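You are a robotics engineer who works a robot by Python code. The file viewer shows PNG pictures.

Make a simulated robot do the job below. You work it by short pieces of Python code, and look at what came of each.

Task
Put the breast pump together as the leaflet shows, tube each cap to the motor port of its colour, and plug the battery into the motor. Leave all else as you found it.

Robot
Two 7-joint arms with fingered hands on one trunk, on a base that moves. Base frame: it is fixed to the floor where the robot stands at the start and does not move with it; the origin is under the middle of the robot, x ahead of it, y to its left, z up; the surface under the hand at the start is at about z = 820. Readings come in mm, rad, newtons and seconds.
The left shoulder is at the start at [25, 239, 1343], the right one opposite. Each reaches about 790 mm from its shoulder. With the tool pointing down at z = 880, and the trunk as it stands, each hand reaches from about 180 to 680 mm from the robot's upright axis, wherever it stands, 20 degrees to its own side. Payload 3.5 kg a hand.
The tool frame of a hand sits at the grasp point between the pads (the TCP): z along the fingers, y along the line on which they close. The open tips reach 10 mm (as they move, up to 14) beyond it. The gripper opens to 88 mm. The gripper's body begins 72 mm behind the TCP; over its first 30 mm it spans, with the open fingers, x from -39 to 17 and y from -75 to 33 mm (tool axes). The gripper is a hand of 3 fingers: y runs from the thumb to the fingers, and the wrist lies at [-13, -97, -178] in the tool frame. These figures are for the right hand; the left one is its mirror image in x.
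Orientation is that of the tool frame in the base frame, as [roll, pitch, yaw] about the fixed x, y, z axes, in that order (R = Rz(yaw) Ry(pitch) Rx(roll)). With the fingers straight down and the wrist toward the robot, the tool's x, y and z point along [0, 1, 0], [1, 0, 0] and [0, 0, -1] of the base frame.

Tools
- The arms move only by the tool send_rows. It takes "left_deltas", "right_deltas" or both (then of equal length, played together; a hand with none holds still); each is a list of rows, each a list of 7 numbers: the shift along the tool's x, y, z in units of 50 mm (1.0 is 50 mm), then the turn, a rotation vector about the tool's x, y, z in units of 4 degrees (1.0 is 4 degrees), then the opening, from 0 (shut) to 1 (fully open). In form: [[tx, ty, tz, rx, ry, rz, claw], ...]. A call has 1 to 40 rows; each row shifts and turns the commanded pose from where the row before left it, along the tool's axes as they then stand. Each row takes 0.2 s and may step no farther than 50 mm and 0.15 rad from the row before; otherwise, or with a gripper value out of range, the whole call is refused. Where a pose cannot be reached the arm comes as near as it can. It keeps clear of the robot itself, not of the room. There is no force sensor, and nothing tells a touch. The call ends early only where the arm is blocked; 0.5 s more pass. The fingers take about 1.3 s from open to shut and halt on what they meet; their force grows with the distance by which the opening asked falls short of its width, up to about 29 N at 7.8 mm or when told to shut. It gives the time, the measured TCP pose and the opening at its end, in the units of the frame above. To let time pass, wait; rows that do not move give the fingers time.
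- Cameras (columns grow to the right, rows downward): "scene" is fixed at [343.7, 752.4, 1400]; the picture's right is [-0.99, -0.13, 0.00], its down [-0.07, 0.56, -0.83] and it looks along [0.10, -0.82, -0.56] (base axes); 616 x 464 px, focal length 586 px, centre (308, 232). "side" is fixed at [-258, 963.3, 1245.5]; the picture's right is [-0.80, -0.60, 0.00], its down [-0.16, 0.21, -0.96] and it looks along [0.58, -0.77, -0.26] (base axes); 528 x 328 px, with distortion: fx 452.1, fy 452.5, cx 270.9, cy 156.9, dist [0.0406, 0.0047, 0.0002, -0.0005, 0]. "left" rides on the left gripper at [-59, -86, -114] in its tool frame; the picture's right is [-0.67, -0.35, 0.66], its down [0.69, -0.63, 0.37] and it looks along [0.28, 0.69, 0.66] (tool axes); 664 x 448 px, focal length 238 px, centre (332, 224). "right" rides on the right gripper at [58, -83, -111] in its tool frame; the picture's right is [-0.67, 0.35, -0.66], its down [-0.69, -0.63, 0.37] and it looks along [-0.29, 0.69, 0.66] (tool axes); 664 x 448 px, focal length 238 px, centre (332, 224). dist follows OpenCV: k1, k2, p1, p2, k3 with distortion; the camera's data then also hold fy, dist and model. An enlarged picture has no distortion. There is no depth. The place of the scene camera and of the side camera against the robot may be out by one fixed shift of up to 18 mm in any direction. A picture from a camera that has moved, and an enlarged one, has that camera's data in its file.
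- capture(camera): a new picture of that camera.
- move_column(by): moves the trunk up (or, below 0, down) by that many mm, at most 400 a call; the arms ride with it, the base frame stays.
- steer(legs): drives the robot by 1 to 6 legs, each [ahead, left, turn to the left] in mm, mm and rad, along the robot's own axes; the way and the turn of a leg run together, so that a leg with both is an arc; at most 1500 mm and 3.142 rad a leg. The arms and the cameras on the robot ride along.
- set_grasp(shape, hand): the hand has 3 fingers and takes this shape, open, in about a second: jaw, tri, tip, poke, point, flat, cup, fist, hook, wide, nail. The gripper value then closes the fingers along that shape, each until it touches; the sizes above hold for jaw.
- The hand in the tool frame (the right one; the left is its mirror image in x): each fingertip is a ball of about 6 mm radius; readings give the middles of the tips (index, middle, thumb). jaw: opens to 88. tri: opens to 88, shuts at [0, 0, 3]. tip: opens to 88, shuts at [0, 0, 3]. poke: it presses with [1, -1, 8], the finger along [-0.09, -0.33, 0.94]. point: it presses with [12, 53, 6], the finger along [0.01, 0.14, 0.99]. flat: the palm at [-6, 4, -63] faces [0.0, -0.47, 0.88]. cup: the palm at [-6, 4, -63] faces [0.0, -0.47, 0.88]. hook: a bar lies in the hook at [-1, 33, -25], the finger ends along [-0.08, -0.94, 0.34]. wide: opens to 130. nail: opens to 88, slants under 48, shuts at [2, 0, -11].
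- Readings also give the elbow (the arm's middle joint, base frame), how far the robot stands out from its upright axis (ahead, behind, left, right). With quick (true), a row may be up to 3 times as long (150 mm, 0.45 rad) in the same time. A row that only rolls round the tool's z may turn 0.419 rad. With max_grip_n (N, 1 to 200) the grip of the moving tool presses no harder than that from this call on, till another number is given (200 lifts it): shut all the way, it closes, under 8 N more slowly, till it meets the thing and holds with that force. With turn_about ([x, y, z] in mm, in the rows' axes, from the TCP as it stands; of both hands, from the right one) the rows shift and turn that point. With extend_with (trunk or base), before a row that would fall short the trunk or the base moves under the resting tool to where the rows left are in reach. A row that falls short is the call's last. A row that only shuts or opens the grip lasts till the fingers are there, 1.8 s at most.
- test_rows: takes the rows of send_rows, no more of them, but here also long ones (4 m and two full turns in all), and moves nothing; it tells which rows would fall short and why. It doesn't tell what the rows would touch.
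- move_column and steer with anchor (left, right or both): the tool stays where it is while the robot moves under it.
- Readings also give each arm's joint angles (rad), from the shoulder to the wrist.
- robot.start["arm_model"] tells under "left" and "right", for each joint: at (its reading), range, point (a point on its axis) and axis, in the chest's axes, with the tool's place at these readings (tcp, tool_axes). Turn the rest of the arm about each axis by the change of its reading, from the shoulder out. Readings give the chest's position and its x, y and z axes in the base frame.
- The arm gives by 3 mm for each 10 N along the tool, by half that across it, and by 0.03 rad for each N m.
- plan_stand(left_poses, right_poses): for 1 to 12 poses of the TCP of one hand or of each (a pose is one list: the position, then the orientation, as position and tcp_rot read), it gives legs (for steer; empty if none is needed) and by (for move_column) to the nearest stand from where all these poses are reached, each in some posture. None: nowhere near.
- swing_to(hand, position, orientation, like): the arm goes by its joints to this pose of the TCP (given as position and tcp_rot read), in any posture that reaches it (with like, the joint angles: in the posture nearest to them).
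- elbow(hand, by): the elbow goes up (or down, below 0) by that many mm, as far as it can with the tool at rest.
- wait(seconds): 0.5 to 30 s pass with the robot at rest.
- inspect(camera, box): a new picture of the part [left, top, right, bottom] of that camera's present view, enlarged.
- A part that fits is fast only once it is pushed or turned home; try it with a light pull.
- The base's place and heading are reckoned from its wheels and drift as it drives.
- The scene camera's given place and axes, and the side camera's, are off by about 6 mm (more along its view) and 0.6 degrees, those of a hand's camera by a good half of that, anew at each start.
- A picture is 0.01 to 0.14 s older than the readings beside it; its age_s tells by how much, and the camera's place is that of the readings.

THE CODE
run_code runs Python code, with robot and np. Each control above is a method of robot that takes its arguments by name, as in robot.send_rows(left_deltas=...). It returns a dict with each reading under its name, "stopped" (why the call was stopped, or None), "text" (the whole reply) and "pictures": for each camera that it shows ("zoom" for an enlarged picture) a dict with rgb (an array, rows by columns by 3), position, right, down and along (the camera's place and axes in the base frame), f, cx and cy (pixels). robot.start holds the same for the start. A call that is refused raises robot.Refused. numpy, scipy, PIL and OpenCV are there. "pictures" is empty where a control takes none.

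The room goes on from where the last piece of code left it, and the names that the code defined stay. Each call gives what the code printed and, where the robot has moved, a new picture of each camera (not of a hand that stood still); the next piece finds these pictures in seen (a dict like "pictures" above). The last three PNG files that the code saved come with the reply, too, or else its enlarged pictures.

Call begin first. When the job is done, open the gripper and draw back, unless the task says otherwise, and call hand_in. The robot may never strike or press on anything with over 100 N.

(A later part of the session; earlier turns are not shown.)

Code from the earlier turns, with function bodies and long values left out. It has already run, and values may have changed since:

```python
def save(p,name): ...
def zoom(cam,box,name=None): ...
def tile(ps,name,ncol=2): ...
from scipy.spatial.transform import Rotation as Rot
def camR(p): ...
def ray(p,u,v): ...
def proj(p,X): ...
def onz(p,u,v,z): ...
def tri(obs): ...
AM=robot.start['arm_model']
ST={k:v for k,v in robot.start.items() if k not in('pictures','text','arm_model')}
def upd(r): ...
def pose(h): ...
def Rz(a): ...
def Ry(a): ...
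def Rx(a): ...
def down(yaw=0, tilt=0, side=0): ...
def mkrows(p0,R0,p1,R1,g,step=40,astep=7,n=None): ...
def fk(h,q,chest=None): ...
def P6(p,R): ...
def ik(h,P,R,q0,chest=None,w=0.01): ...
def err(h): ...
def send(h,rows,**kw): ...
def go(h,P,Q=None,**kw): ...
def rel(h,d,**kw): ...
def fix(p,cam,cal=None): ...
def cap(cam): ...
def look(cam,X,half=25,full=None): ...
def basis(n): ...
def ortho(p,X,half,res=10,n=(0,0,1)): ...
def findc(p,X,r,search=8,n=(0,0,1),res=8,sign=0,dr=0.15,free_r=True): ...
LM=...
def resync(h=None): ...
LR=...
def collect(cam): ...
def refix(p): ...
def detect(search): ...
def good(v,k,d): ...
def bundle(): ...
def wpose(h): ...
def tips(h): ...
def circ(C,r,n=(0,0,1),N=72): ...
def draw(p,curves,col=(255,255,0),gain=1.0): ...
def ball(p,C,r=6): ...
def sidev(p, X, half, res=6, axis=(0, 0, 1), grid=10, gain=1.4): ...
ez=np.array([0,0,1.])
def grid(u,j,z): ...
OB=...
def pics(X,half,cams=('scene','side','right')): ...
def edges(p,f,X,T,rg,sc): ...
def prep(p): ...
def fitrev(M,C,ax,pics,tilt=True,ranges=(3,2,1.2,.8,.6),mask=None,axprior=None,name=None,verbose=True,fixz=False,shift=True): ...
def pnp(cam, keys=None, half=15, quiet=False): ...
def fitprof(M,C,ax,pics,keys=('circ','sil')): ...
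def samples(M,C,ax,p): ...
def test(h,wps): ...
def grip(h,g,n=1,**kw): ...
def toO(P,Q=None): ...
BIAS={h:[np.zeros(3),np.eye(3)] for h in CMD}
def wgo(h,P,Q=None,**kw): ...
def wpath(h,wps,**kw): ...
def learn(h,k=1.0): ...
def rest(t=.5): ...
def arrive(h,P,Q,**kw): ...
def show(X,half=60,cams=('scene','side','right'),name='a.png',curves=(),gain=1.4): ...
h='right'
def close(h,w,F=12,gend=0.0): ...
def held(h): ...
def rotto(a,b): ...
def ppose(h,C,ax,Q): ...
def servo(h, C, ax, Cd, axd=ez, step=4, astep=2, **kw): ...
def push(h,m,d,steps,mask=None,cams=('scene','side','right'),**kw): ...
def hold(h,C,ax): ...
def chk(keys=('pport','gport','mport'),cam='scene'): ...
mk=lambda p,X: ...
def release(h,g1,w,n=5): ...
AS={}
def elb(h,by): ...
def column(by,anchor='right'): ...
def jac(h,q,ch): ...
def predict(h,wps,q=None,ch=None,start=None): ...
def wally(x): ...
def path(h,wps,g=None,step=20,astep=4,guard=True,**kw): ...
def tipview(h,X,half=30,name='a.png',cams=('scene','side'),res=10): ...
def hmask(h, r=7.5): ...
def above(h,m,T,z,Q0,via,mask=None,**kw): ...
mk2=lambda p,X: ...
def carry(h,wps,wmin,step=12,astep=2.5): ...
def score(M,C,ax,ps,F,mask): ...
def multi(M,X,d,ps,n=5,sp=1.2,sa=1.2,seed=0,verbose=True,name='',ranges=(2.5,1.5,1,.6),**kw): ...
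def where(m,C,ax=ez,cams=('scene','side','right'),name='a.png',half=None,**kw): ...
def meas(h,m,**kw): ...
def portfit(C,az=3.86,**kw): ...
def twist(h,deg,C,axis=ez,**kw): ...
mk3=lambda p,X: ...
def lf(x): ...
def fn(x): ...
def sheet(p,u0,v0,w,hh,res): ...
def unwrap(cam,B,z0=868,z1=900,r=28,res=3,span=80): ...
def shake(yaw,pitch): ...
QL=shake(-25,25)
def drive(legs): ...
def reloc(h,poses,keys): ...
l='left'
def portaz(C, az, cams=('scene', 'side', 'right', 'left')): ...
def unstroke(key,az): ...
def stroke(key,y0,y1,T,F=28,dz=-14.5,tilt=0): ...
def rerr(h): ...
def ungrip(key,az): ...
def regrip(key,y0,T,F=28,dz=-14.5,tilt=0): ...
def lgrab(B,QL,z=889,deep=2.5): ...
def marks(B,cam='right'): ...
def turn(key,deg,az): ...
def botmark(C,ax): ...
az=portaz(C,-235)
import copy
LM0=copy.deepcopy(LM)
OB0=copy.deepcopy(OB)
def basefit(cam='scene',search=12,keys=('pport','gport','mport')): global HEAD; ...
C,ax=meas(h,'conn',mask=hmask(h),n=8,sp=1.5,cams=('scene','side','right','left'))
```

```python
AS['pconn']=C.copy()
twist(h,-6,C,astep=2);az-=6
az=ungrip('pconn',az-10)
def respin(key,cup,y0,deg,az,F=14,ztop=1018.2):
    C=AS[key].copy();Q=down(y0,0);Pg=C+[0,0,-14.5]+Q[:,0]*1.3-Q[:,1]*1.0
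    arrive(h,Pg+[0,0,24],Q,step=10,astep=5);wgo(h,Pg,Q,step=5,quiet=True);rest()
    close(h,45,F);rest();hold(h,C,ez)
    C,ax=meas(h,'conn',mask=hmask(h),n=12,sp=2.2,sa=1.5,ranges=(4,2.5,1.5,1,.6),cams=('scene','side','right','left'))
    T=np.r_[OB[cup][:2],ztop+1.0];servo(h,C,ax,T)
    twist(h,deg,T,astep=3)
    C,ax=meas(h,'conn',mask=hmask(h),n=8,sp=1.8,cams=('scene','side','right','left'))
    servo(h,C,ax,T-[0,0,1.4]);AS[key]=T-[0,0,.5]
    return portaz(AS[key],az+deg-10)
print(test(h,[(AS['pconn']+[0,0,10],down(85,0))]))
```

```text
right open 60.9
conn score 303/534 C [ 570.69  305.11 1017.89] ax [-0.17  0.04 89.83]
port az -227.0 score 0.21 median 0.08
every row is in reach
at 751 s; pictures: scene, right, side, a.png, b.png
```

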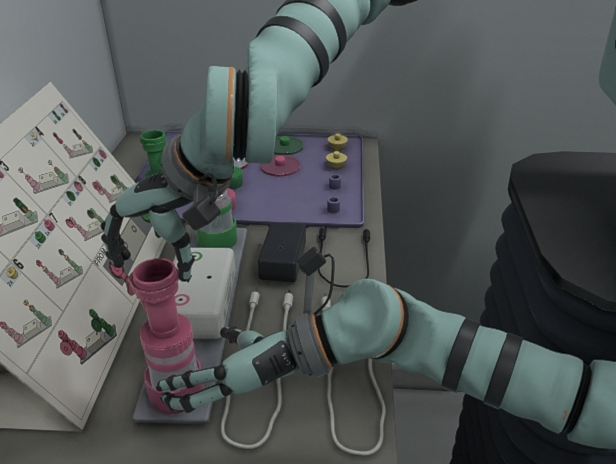

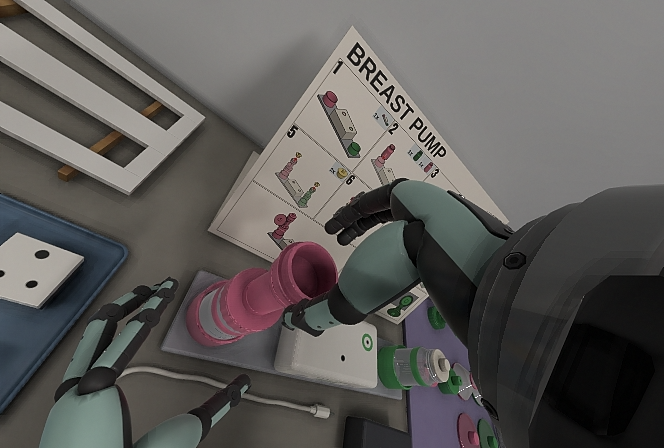

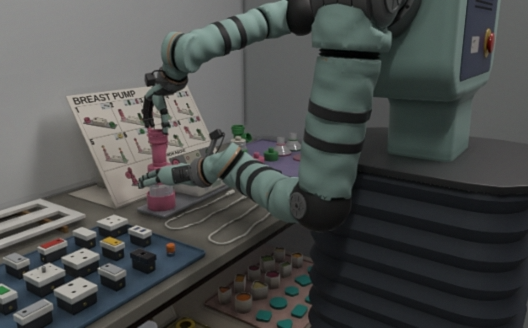

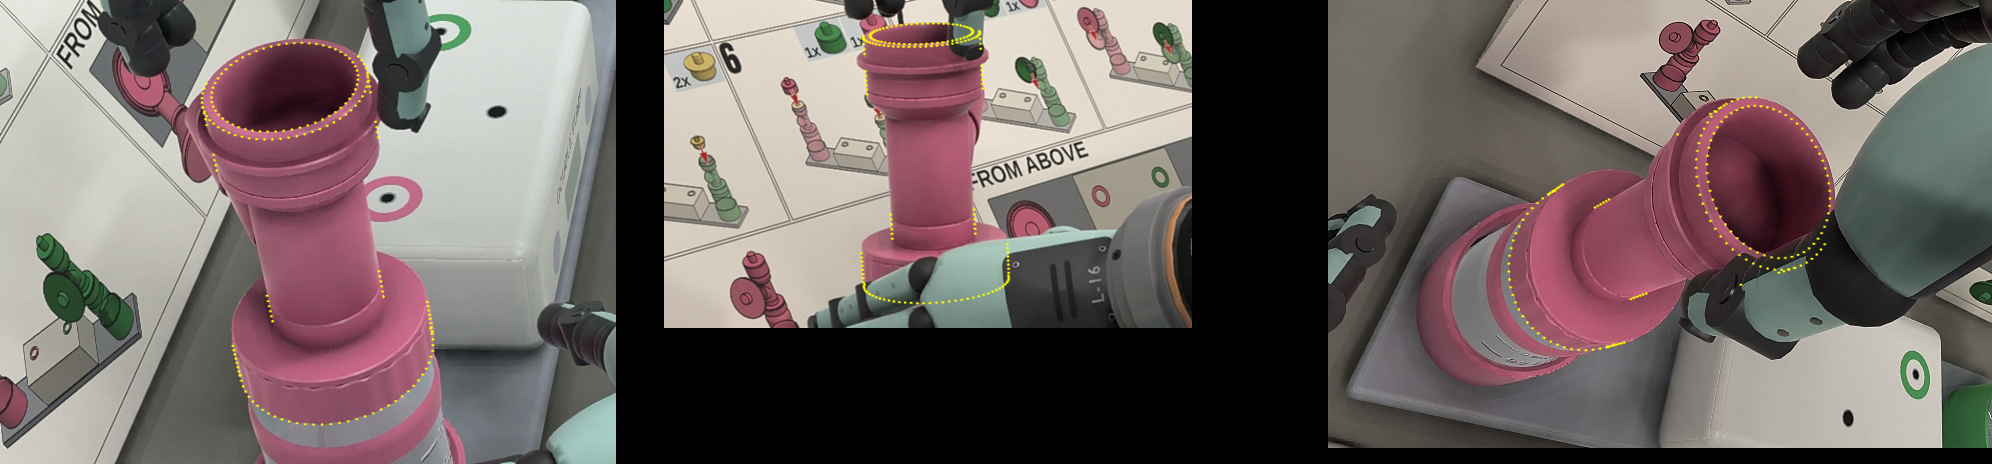

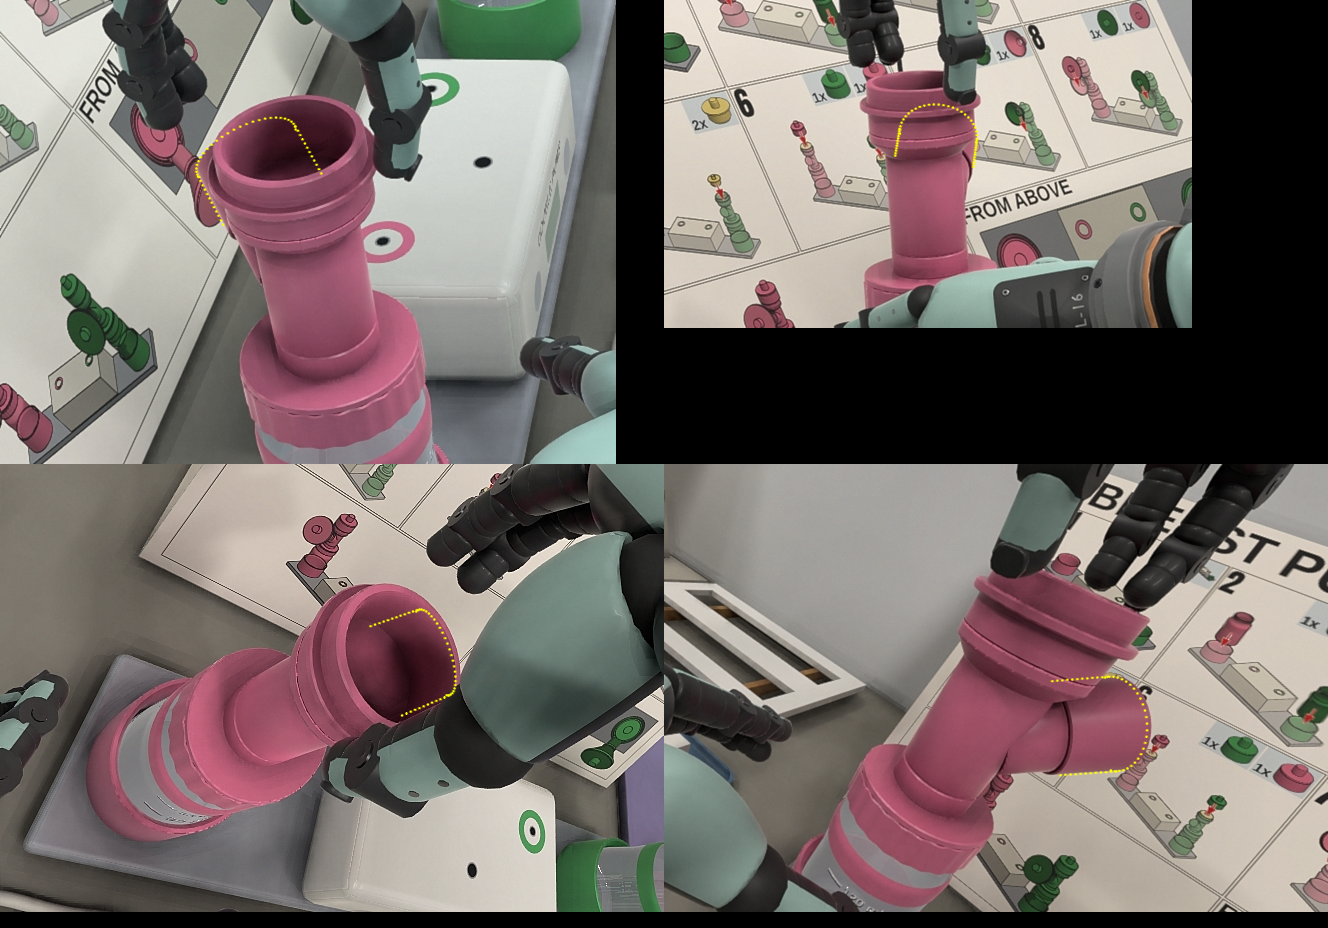

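```python
rel(l,-QL[:,2]*40+[0,0,15],step=8,quiet=True);rest()
az=respin('pconn','pcup',78,-90,az,ztop=1018.0)
az=ungrip('pconn',az-10)
```

```text
right arrived [ 569.57  304.9  1027.4 ] off [0.36 0.5  0.01] [-0.02  0.06  0.33] elb [349.8, 15.5, 1246.3]
right closed 37.9 [[6.2, 24.7, 2.0], [-8.6, 26.1, 2.9], [0.3, -24.7, 2.1]]
conn score 335/504 C [ 571.47  306.54 1018.52] ax [ 0.03  0.85 89.15]
conn score 285/508 C [ 572.82  304.04 1018.11] ax [ 0.57 -0.81 89.01]
port az -320.0 score 0.31 median 0.12
right open 61.2
conn score 312/537 C [ 571.15  306.61 1017.9 ] ax [-0.07  0.12 89.87]
port az -318.0 score 0.39 median 0.12
at 779 s; pictures: scene, left, side, a.png, b.png
```

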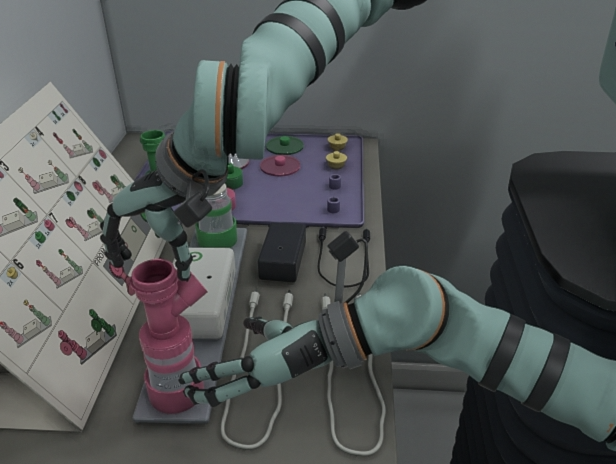

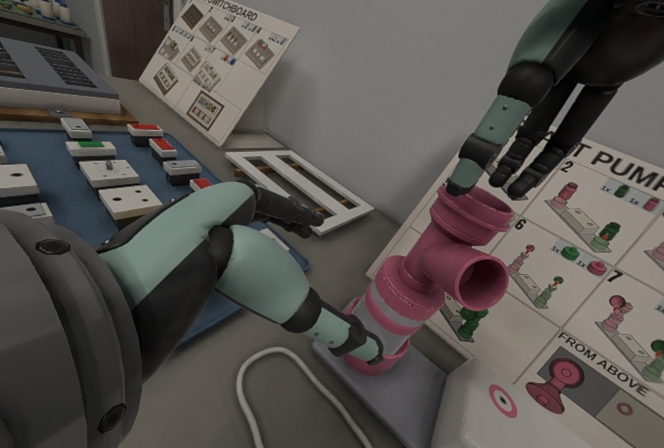

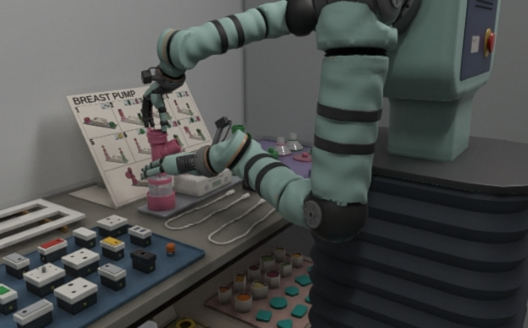

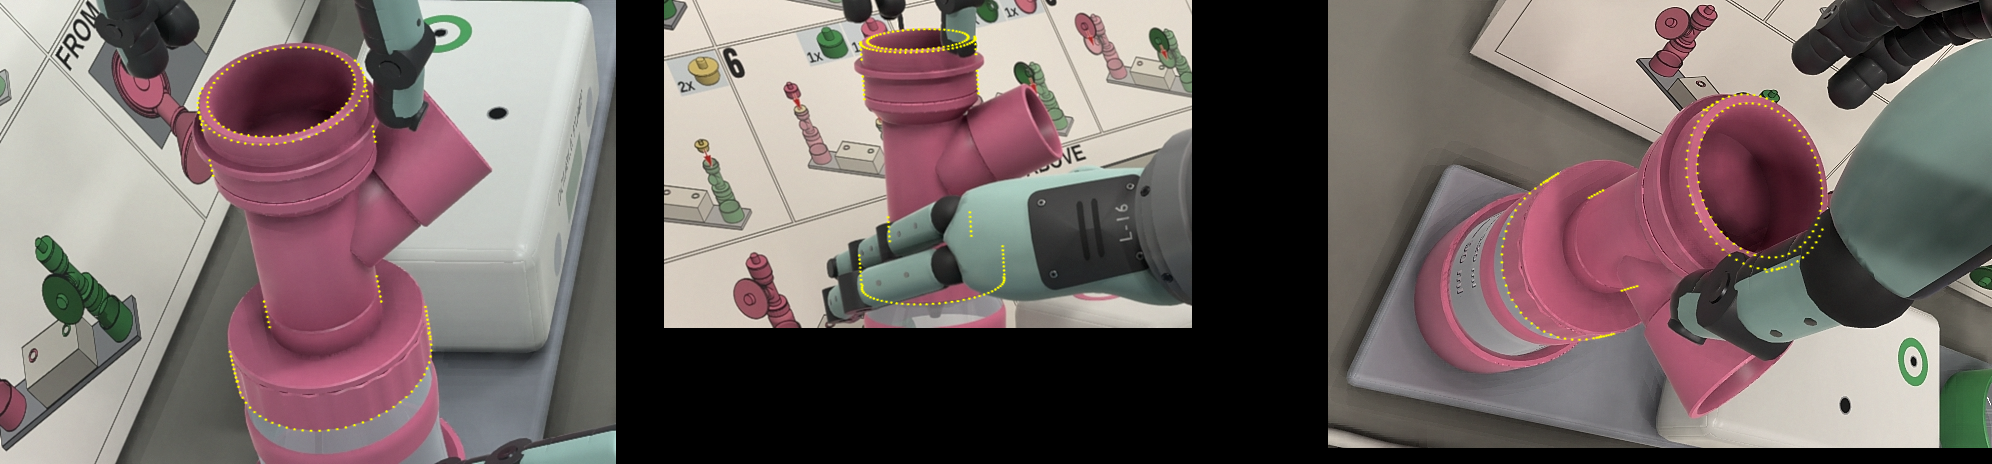

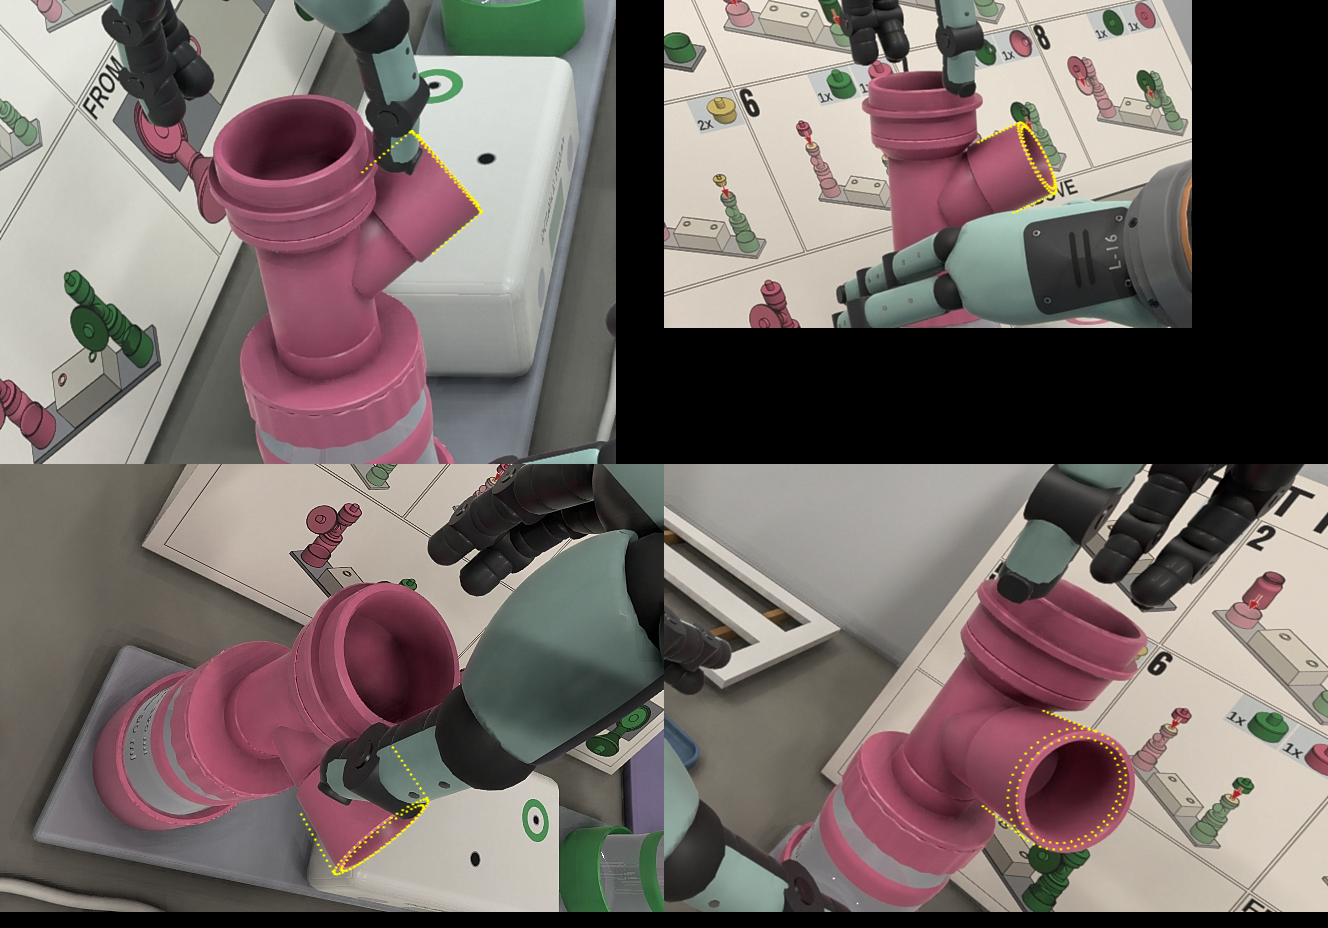

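```python
az=respin('pconn','pcup',80,-36,az,ztop=1018.0)
az=ungrip('pconn',az-10);AZ={'p':az+360}
basefit()
```

```text
right arrived [ 568.27  305.7  1025.5 ] off [-1.43 -0.15 -1.9 ] [0.08 0.28 0.16] elb [344.5, 21.5, 1243.3]
right closed 36.8 [[5.5, 25.8, 3.7], [-9.3, 24.8, 2.6], [0.3, -24.8, 3.9]]
conn score 296/504 C [ 572.41  308.57 1018.45] ax [ 0.05  1.32 88.68]
conn score 293/517 C [ 569.58  307.35 1019.31] ax [-0.43  0.92 88.98]
port az -353.0 score 0.42 median 0.11
right open 62.3
conn score 327/544 C [ 570.51  305.53 1017.99] ax [-0.06  0.14 89.85]
port az -354.0 score 0.33 median 0.10
lost pport
base turn 2.05 shift [-5.03  2.96] res 0.01 pcup [571.5  306.03 866.49] gcup [604.37 -12.07 866.81]
at 801 s; pictures: scene, right, side, a.png, b.png
```

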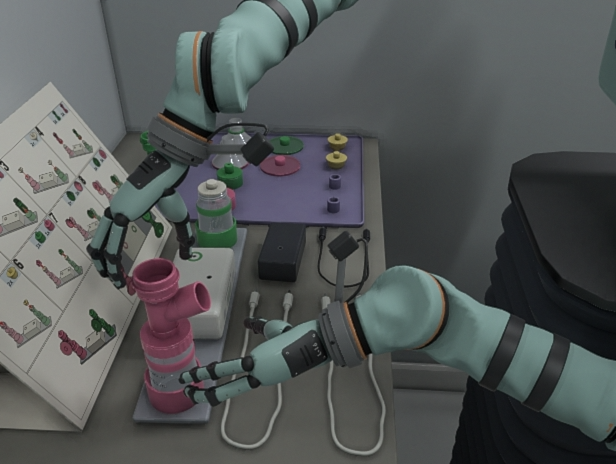

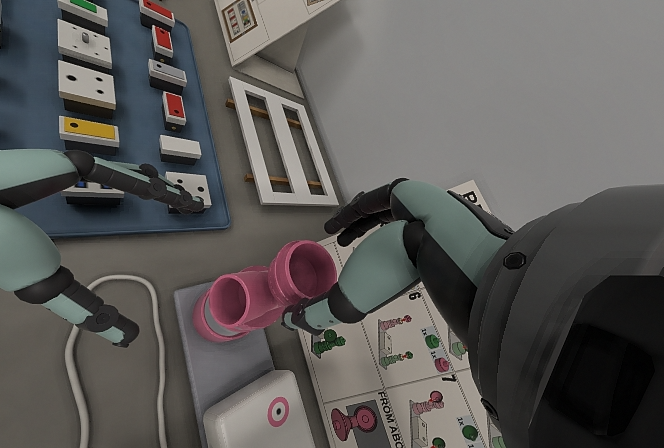

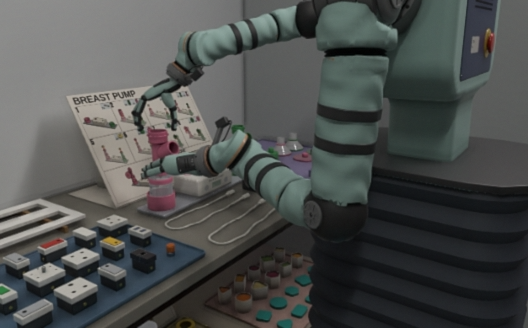

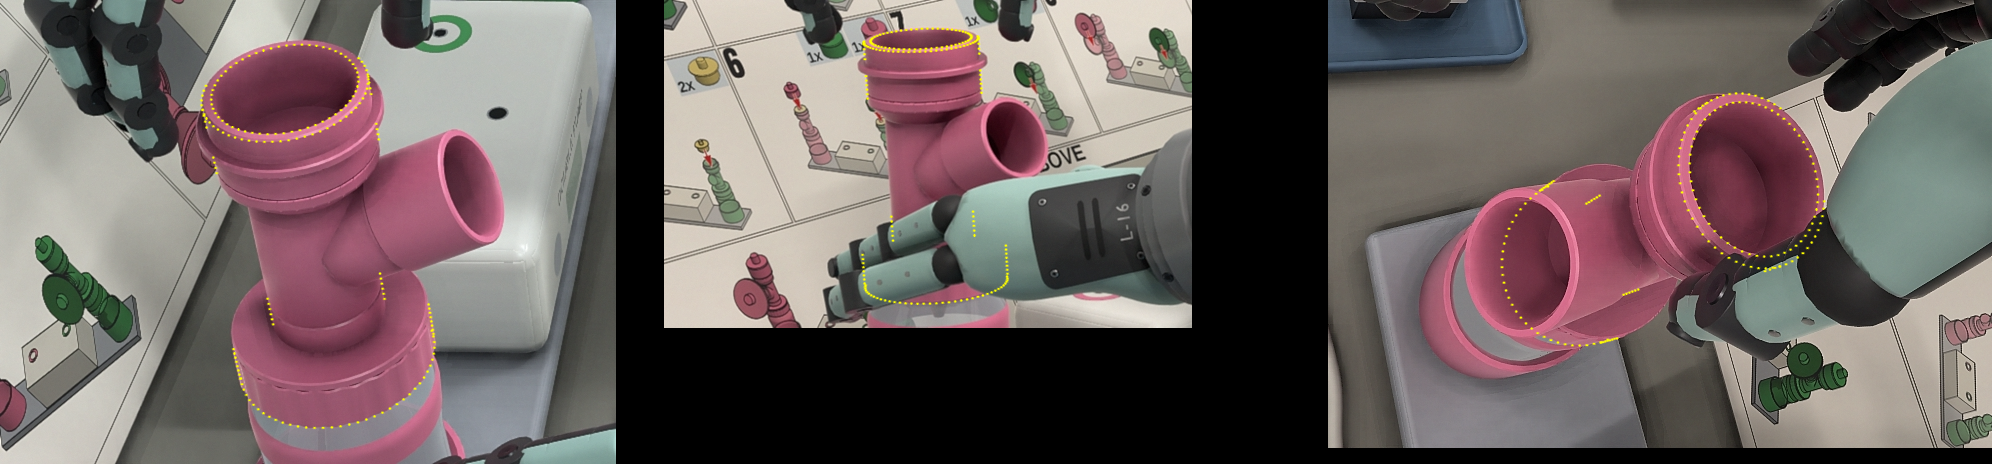

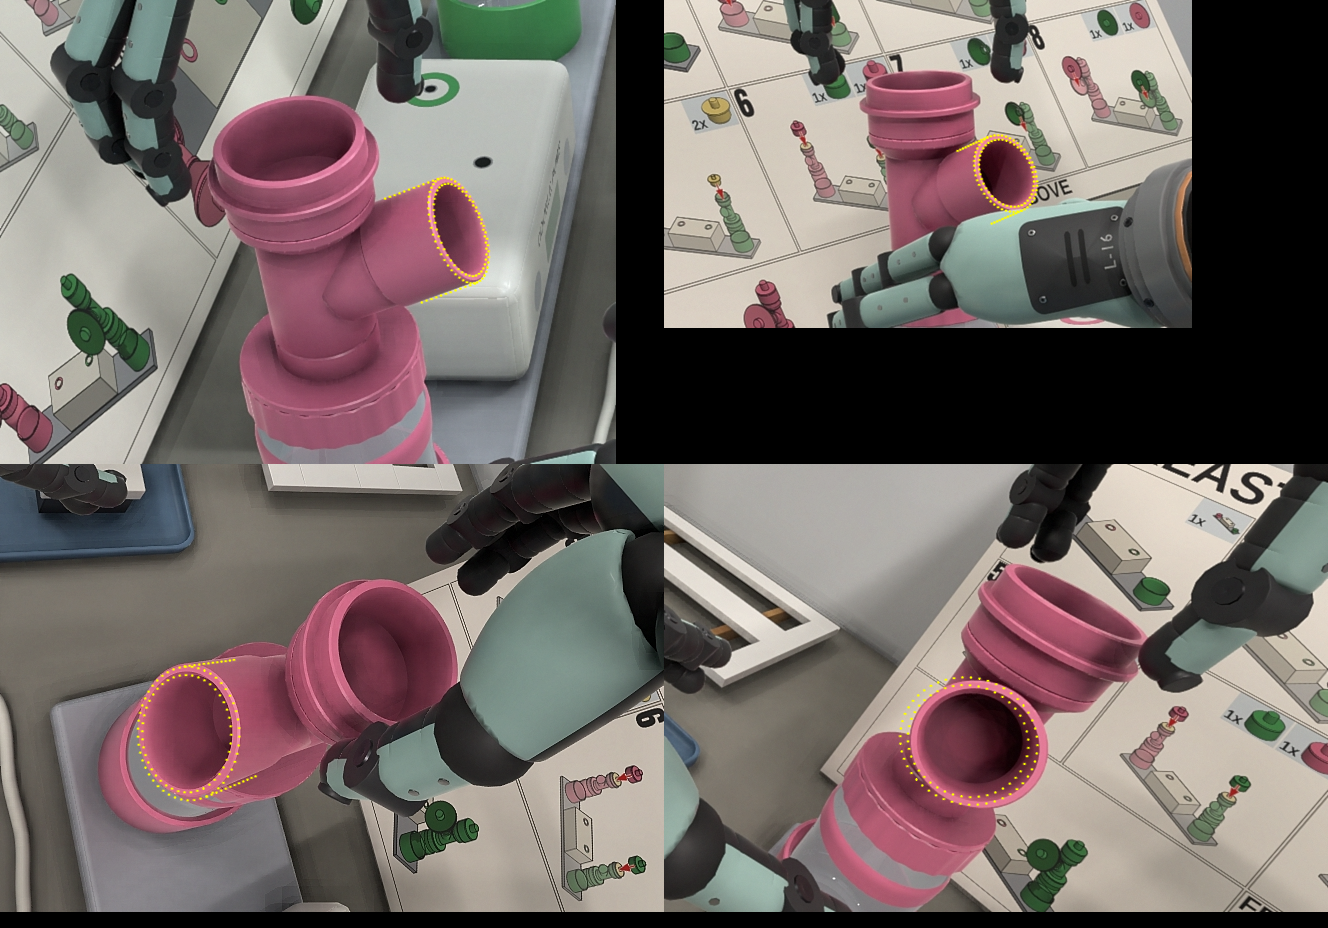

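```python
print(AM['left']['range'],AM['right']['range'])
def rp(P,Q):
    P,Q=toO(P,Q);return list(map(float,P))+list(map(float,Rot.from_matrix(Q).as_euler('xyz')))
g=OB['gcup']
for yl in (-25,-10,-40):
    r=robot.plan_stand(left_poses=[rp([g[0],g[1],892],shake(yl,25))],right_poses=[rp([g[0],g[1],1005],down(y,0)) for y in(-40,0,40,85)])
    print(yl,r['text'][:300])
print(robot.plan_stand(right_poses=[rp([771.9,-205.7,908],down(-35,0)),rp([771.9,-205.7,1000],down(-35,0))])['text'][:300])
```

```text
[[-1.15192, 2.96706], [-0.40143, 2.56563], [-2.56563, 2.56563], [0.03491, 2.51327], [-2.86234, 2.86234], [-2.86234, 2.86234], [-3.00197, 3.00197]] [[-1.15192, 2.96706], [-0.40143, 2.56563], [-2.56563, 2.56563], [0.03491, 2.51327], [-2.86234, 2.86234], [-2.86234, 2.86234], [-3.00197, 3.00197]]
-25 legs: [[0.0, -75.0, 0.0]]
by: -300.0
-10 legs: [[0.0, -150.0, 0.0]]
by: -300.0
-40 legs: [[0.0, -75.0, 0.0]]
by: -300.0
legs: [[0.0, -75.0, 0.0], [0.0, 0.0, 0.262]]
by: -300.0
at 801 s; pictures: scene, side
```

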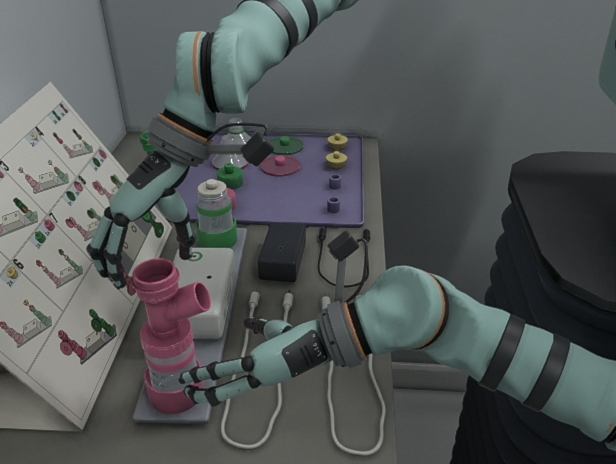

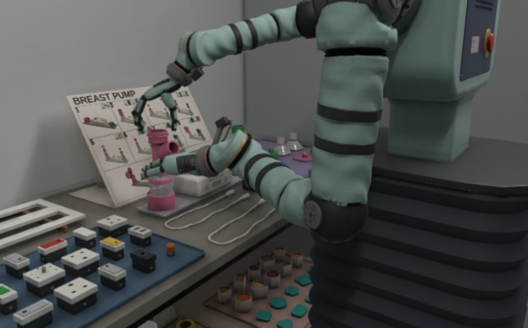

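```python
rel(h,[0,0,55],step=10)
wpath(h,[([530,200,1110],down(20,5)),([520,0,1110],down(-5,10))],step=18,astep=4)
wpath(l,[([450,370,1000],QL),([450,330,1060],shake(-35,25))],step=15,astep=4)
column(-170,anchor='both')
print(ST['left_elbow'],ST['left_joint angles'],ST['right_joint angles'],ST['chest axes'])
```

```text
right at [ 570.9  303.8 1084.1] err [-1.66  0.11 -3.11] [ 0.19 -0.    1.73] w 62.4 elb [363.2, -25.6, 1305.1]
right at [ 529.    -1.2 1109.8] err [ 6.73 -0.59 -4.18] [ 0.41 -0.06  2.16] w 62.4 elb [301.8, -252.5, 1373.6]
left at [ 450.9  326.5 1060.5] err [ 0.69 -2.86 -0.91] [-0.18  0.34  0.31] w 82.1 elb [27.4, 460.6, 1000.8]
chest [11.5, 161.2, 1228.0] None [530.7, -1.6, 1109.8] [295.5, -260.1, 1341.9] [450.8, 328.4, 1060.7] [-302.0, 153.0]
[69.5, 433.4, 924.4] [0.079, 0.145, -0.349, 2.478, 0.11, -1.555, 2.136] [1.782, 1.222, -1.614, 2.155, 1.354, -1.471, 2.058] [[0.997, 0.0439, -0.0641], [-0.044, 0.999, 0.0005], [0.064, 0.0024, 0.9979]]
at 812 s; pictures: scene, right, left, side
```

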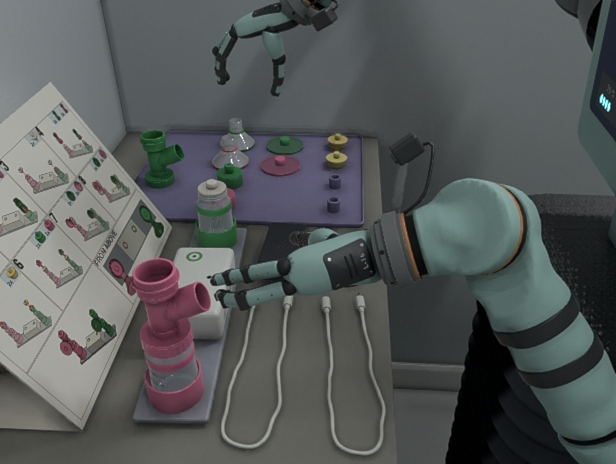

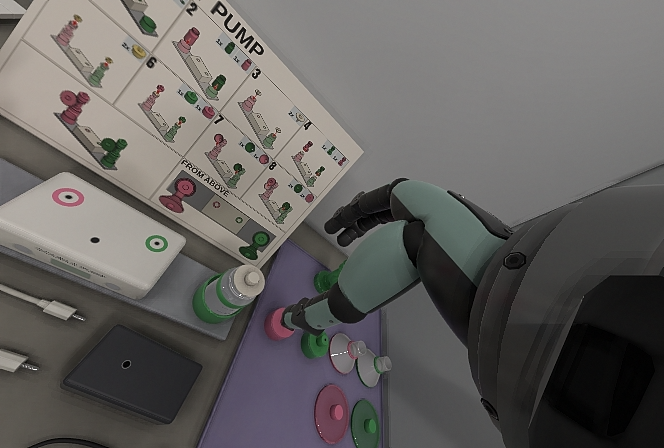

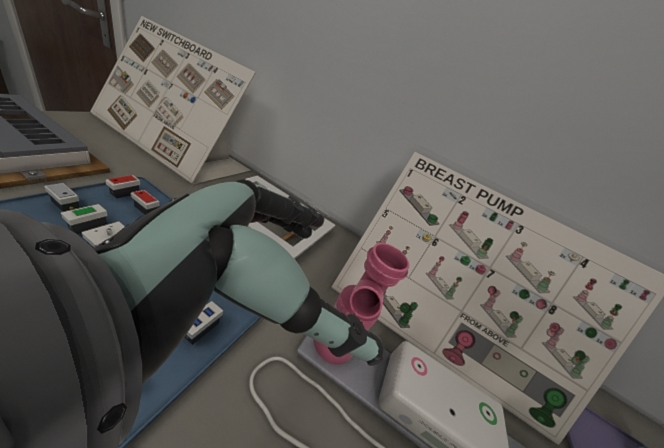

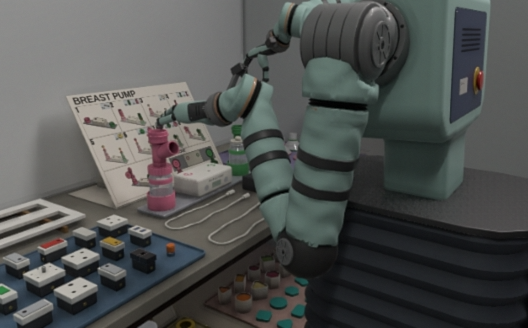

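```python
wpath(l,[([450,150,1050],shake(-40,25)),([480,100,985],shake(-40,25))],step=15,astep=4)
wgo(h,[560,-120,1070],down(-20,10),step=15)
column(-105,anchor='both')
print(ST['left_elbow'],ST['left_joint angles'],ST['right_joint angles'],ST['chest axes'])
print(test(h,[([771.9,-205.7,1000],down(-35,0)),([771.9,-205.7,908],down(-35,0))]))
print(test(l,[([g[0],g[1],893],shake(-40,25))]))
```

```text
left at [480.1 100.2 984.3] err [-0.16  0.7  -0.7 ] [ 0.32 -0.02 -0.34] w 82.1 elb [158.0, 368.5, 942.8]
right at [ 559.5 -121.9 1069.4] err [-1.   -1.49 -0.6 ] [ 0.13  0.01 -0.33] w 62.4 elb [259.7, -301.8, 1317.9]
chest [29.2, 160.6, 1166.3] None [559.4, -121.3, 1070.8] [254.8, -309.2, 1278.2] [480.7, 99.1, 984.5] [-240.0, 215.0]
[171.1, 340.8, 885.8] [0.471, -0.119, -0.848, 1.991, -0.222, -1.745, 2.576] [1.824, 1.494, -1.606, 2.114, 1.435, -1.513, 1.998] [[0.9914, 0.0438, -0.1229], [-0.044, 0.999, 0.0014], [0.1229, 0.004, 0.9924]]
right hand would fall short: row 5, 7 (row 5: the arm is stretched; short by 3.0 mm and 0.0 rad; the last pose is in reach with the trunk moved by -150.0 mm; with extend_with the robot looks for a place from which the rows are in reach)
left hand would fall short: row 4 (row 4: the arm would meet the robot's body; short by 14.0 mm and 0.0 rad; the last pose is in reach with the trunk moved by -50.0 mm; with extend_with the robot looks for a place from which the rows are in reach)
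at 821 s; pictures: scene, right, left, side
```

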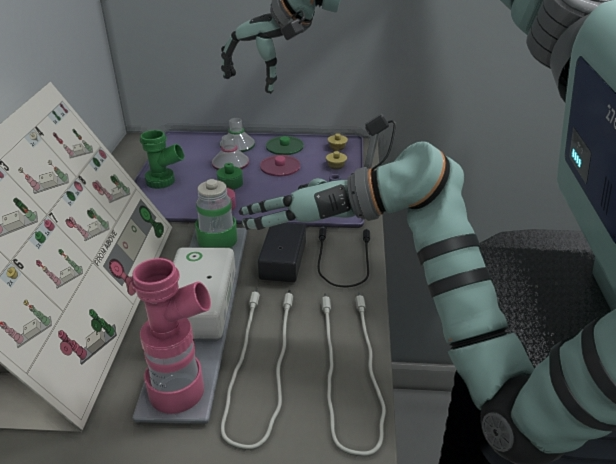

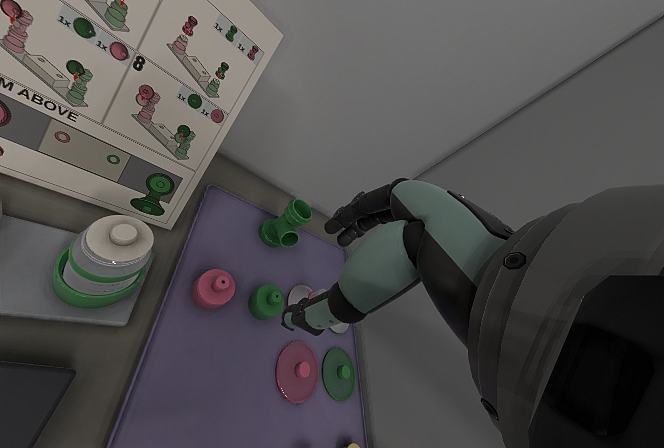

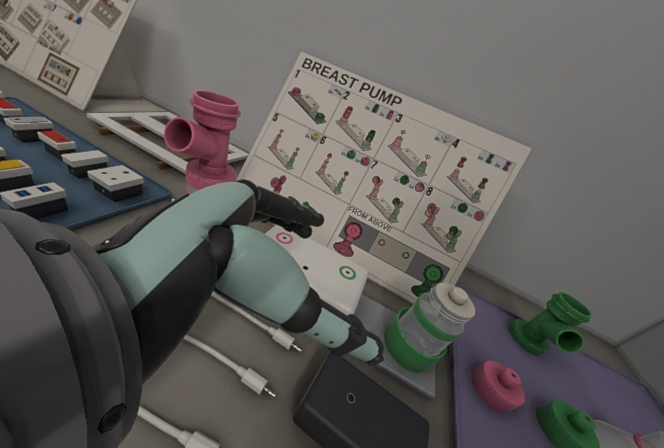

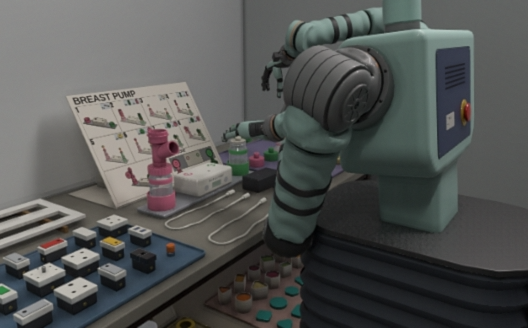

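```python
elb(l,150)
r=upd(robot.move_column(by=-60,anchor='both'));print(r['text'][:300]);rest();resync()
for k in BIAS: BIAS[k]=[np.zeros(3),np.eye(3)]
print(ST['chest position'],ST['left_elbow'],ST['right_elbow'],ST['left_joint angles'],ST['right_joint angles'],ST['trunk travel left (down, up)'])
print(test(h,[([771.9,-205.7,1000],down(-35,0)),([771.9,-205.7,908],down(-35,0))]))
print(test(l,[([g[0],g[1],893],shake(-40,25))]))
```

```text
elbow [237.6, 379.7, 911.4] [0.696, 0.052, -0.979, 2.005, 0.065, -2.014, 2.934] (array([0. , 0.1, 0.4]), array([ 0.07, -0.21,  0.3 ]))
clock: 823.6
left_position: [480.7, 100.2, 986.1]
left_tcp_rot: [3.126, 1.131, 2.425]
left_width: 82.1
left_shape: jaw
left_fingertips: [[-4.7, 47.8, 2.9], [9.1, 50.5, 4.6], [0.4, -49.9, 0.3]]
left_joint angles: [0.782, -0.082, -0.869, 2.126, 0.115, -2.213, 2.806]
left_elbow: [254.7, 336.4, 850.6]
r
[52.0, 161.9, 1101.4] [252.0, 335.5, 852.1] [254.0, -318.3, 1228.6] [0.782, -0.082, -0.871, 2.126, 0.115, -2.213, 2.806] [2.03, 1.595, -1.525, 2.147, 1.66, -1.665, 1.941] [-181.0, 273.0]
every row is in reach
every row is in reach
at 824 s; pictures: scene, side
```

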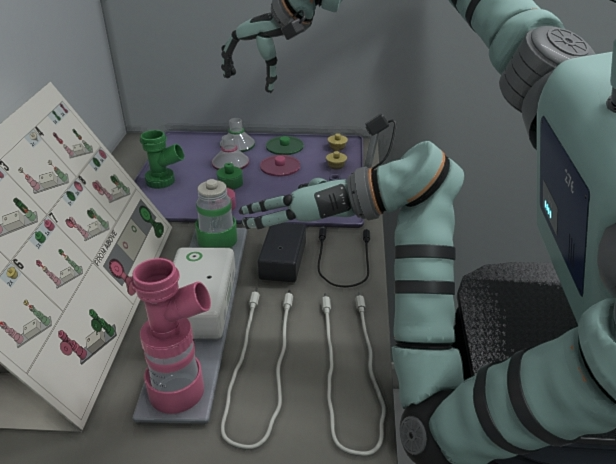

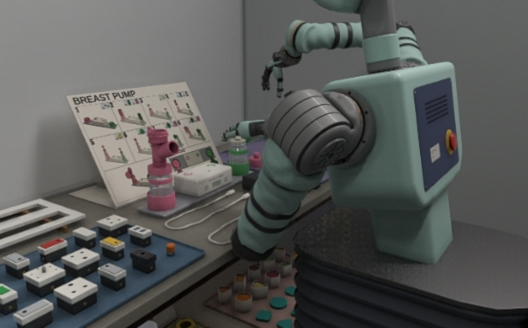

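```python
print(ST['chest axes'])
for P,Q in [([440,100,1040],shake(-40,25)),([440,60,1040],shake(-40,45)),([440,100,1040],shake(-25,45)),([450,100,1020],shake(-60,45)),([g[0],g[1],893],shake(-40,25))]:
    o=predict(l,[(P,Q)]);print(P,o[-1][0].round(2),o[-1][1].round(),o[-1][2].round())
CH={}
def chestat(z):
    zz=[1101.4,1166.3,1228,1294.1,1380];xx=[52,29.2,11.5,-1.8,-8];tt=[np.arcsin(ST_t0),.123,.064,.023,0]
    hd=ST['robot x, y, heading'];R=Rz(np.degrees(hd[2]));t=np.interp(z,zz,tt);x=np.interp(z,zz,xx)-20.2
    return np.array([hd[0],hd[1],0])+R@np.array([x,-3,0])+[0,0,z],R@Ry(np.degrees(t))
ST_t0=ST['chest axes'][2][0]
rng=np.random.default_rng(0)
def postures(hh,P,Q,ch,n=30):
    lo,hi=np.array(AM[hh]['range']).T;out=[]
    for i in range(n):
        q,e=ik(hh,np.array(P,float),Q,rng.uniform(lo,hi),ch,w=.002)
        if e<1.5: out.append((fk(hh,q,ch)[2][3],q))
    return sorted(out,key=lambda o:-o[0][2])
for z in (1166,1228,1294):
  for yl,pt in((-40,25),(-55,30),(-25,25)):
    o=postures(l,[g[0],g[1],893],shake(yl,pt),chestat(z),20)
    o=[x for x in o if x[1][6]>1]
    print(z,yl,len(o),[(x[0].round().tolist(),x[1].round(1).tolist()) for x in (o[:1]+o[-1:])])
```

```text
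[[0.979, 0.0434, -0.1992], [-0.0439, 0.999, 0.0015], [0.1991, 0.0073, 0.98]]
[440, 100, 1040] [ 0.78 -0.26 -0.85  2.22  0.11 -2.42  2.73] [239. 286. 861.] [ 250.  133. 1104.]
[440, 60, 1040] [ 0.86 -0.59 -0.68  1.93  0.17 -2.67  2.6 ] [215. 202. 908.] [ 275.   72. 1157.]
[440, 100, 1040] [ 0.81 -0.65 -0.67  1.91 -0.01 -2.76  2.71] [200. 193. 909.] [ 277.   69. 1157.]
[450, 100, 1020] [ 0.81 -0.34 -0.57  2.21  0.58 -2.58  2.34] [244. 269. 873.] [ 299.  168. 1137.]
[np.float64(604.3701241047321), np.float64(-12.072393601687935), 893] [ 1.15 -0.17 -0.95  1.2   0.02 -1.63  3.07] [314. 288. 924.] [415.  21. 957.]
1166 -40 4 [([252.0, 257.0, 973.0], [0.9, -0.4, -0.7, 0.9, -0.5, -1.2, 3.0]), ([252.0, 257.0, 973.0], [0.9, -0.4, -0.7, 0.9, -0.5, -1.2, 3.0])]
1166 -55 9 [([318.0, 324.0, 1008.0], [1.2, -0.0, -1.2, 1.1, 0.1, -1.2, 3.0]), ([232.0, 268.0, 949.0], [0.8, -0.4, -0.5, 1.1, -0.4, -0.9, 2.3])]
1166 -25 0 []
1228 -40 0 []
1228 -55 5 [([273.0, 285.0, 1059.0], [1.0, -0.2, -1.1, 0.7, -0.2, -0.9, 3.0]), ([237.0, 263.0, 1036.0], [0.9, -0.4, -0.6, 0.7, -0.6, -0.7, 2.6])]
1228 -25 0 []
1294 -40 0 []
1294 -55 0 []
1294 -25 0 []
at 824 s; pictures: none, as the robot has not moved
```

```python
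wgo(l,[450,110,1025],shake(-35,36),step=10,astep=3)
Cg=OB['gconn'].copy();Qg=down(-35,0)
o=predict(h,[(Cg+[0,0,70],Qg),(Cg+[0,0,-15],Qg)]);print([x[1].round() for x in o[::5]],o[-1][1])
wpath(h,[([680,-170,1060],down(-30,5))],step=15)
arrive(h,Cg+[0,0,60],Qg,step=12,g=.72)
C,ax=where('conn',Cg,n=8,sp=2);a=portaz(C,-10,cams=('scene','side','right'));print(ST['left_elbow'],ST['chest position'])
```

```text
Traceback (most recent call last):
  File "code29", line 6, in wgo
    P,Q=toO(P,Q);return go(h,P-BIAS[h][0],None if Q is None else BIAS[h][1].T@Q,**kw)
                        ~~^^^^^^^^^^^^^^^^^^^^^^^^^^^^^^^^^^^^^^^^^^^^^^^^^^^^^^^^^^^
  File "code9", line 25, in go
    def go(h,P,Q=None,**kw): return path(h,[(P,Q)],**kw)
                                    ~~~~^^^^^^^^^^^^^^^^
  File "code45", line 29, in path
    return _path(h,wps,g=g,step=step,astep=astep,**kw)
  File "code9", line 21, in path
    raise Exception('TEST: '+t)
Exception: TEST: left hand would fall short: row 4, 5, 6 (row 4: the arm would meet the robot's body; short by 5.0 mm and 0.017 rad; the last pose is in reach with the trunk moved by -50.0 mm; with extend_with the robot looks for a place from which the rows are in reach)
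left fingertips at the last pose, as now bent (base frame): [[482.0, 145.0, 1027.0], [476.0, 152.0, 1015.0], [422.0, 68.0, 1025.0]]
at 824 s; pictures: scene, side
```

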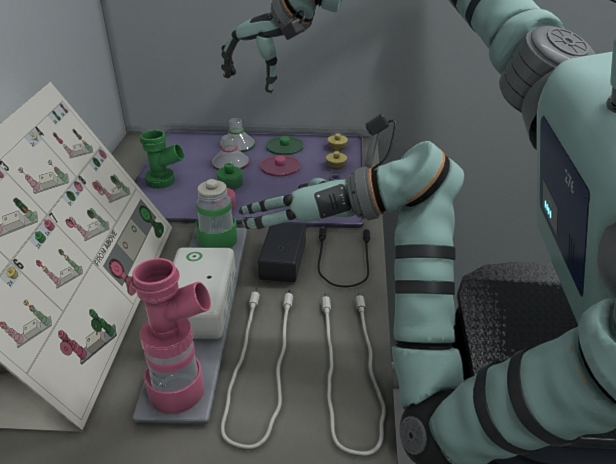

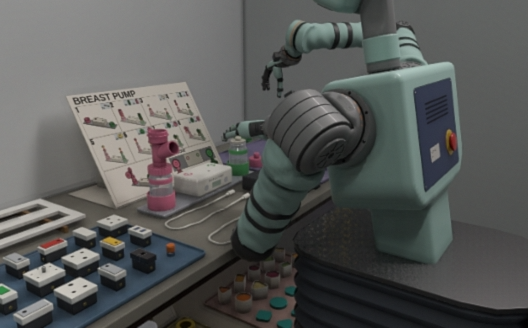

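```python
column(150,anchor='both')
print(ST['left_joint angles'])
for wps in ([([470,150,1060],shake(-35,35)),([450,250,1100],down(-30,20)),([470,300,1110],down(-10,15))],
            [([470,150,1080],down(-70,30)),([470,250,1110],down(-20,15))]):
    o=predict(l,wps);print(test(l,wps));print([x[1].round().tolist() for x in o[::6]],o[-1][0].round(2))
```

```text
chest [5.5, 159.4, 1256.9] None [559.7, -122.0, 1070.8] [262.3, -297.4, 1338.1] [480.4, 98.7, 985.7] [-331.0, 123.0]
[0.552, 0.103, -1.073, 1.758, -0.141, -1.681, 3.012]
every row is in reach
[[195.0, 399.0, 998.0], [186.0, 376.0, 994.0], [211.0, 439.0, 1010.0], [235.0, 502.0, 1047.0], [249.0, 557.0, 1100.0], [253.0, 596.0, 1157.0], [255.0, 610.0, 1192.0]] [ 1.04  0.99 -0.89  2.3   1.14 -1.72  1.73]
every row is in reach
[[203.0, 409.0, 1003.0], [241.0, 469.0, 1040.0], [274.0, 516.0, 1099.0], [296.0, 545.0, 1167.0], [306.0, 558.0, 1231.0], [309.0, 558.0, 1281.0], [305.0, 547.0, 1351.0], [290.0, 521.0, 1420.0], [272.0, 488.0, 1468.0]] [ 2.3   0.82 -2.32  2.24  0.63 -0.82  2.46]
at 828 s; pictures: scene, side
```

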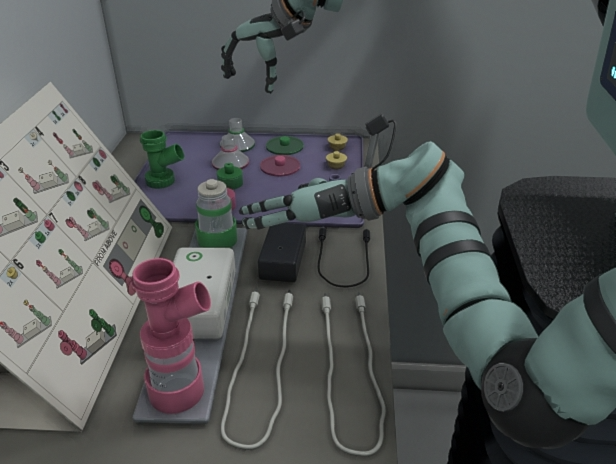

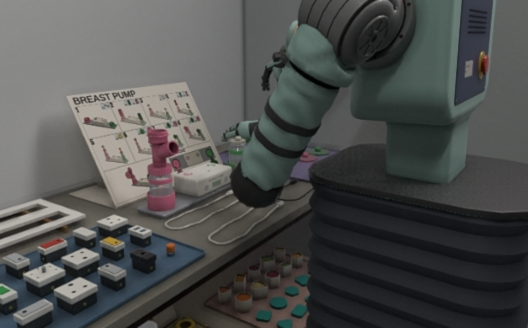

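```python
wps=[([470,150,1060],shake(-35,35)),([490,180,1085],down(-40,25)),([530,190,1090],down(-25,12))]
o=predict(l,wps);print([x[1].round().tolist() for x in o[::6]],o[-1][0].round(2))
wpath(l,wps,step=15,astep=4)
column(-130,anchor='both');print(ST['left_elbow'],ST['left_joint angles'])
Cg=OB['gconn'].copy();Qg=down(-35,0)
print(test(h,[(Cg+[0,0,70],Qg),(Cg+[0,0,-15],Qg)]))
o=predict(h,[(Cg+[0,0,70],Qg),(Cg+[0,0,-15],Qg)]);print([x[1].round() for x in o[::5]],o[-1][1])
```

```text
[[195.0, 399.0, 998.0], [186.0, 376.0, 994.0], [220.0, 436.0, 1016.0], [251.0, 493.0, 1059.0], [275.0, 536.0, 1115.0], [289.0, 562.0, 1174.0], [302.0, 565.0, 1231.0]] [ 1.43  0.78 -1.29  1.89  1.1  -1.23  1.49]
left at [ 530.2  192.  1089. ] err [ 0.04  2.44 -1.  ] [-0.06  0.02  0.08] w 82.1 elb [322.0, 532.2, 1245.4]
chest [43.6, 162.0, 1125.2] None [559.2, -121.3, 1071.9] [254.8, -312.6, 1245.4] [530.2, 191.8, 1089.2] [-201.0, 253.0]
[357.0, 537.8, 1196.0] [1.74, 0.899, -1.066, 2.004, 1.531, -1.536, 1.536]
every row is in reach
[array([ 262., -309., 1244.]), array([ 297., -289., 1232.]), array([ 337., -257., 1213.]), array([ 386., -194., 1180.]), array([ 399., -168., 1141.])] [ 400.59 -163.47 1125.91]
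at 838 s; pictures: scene, left, side
```

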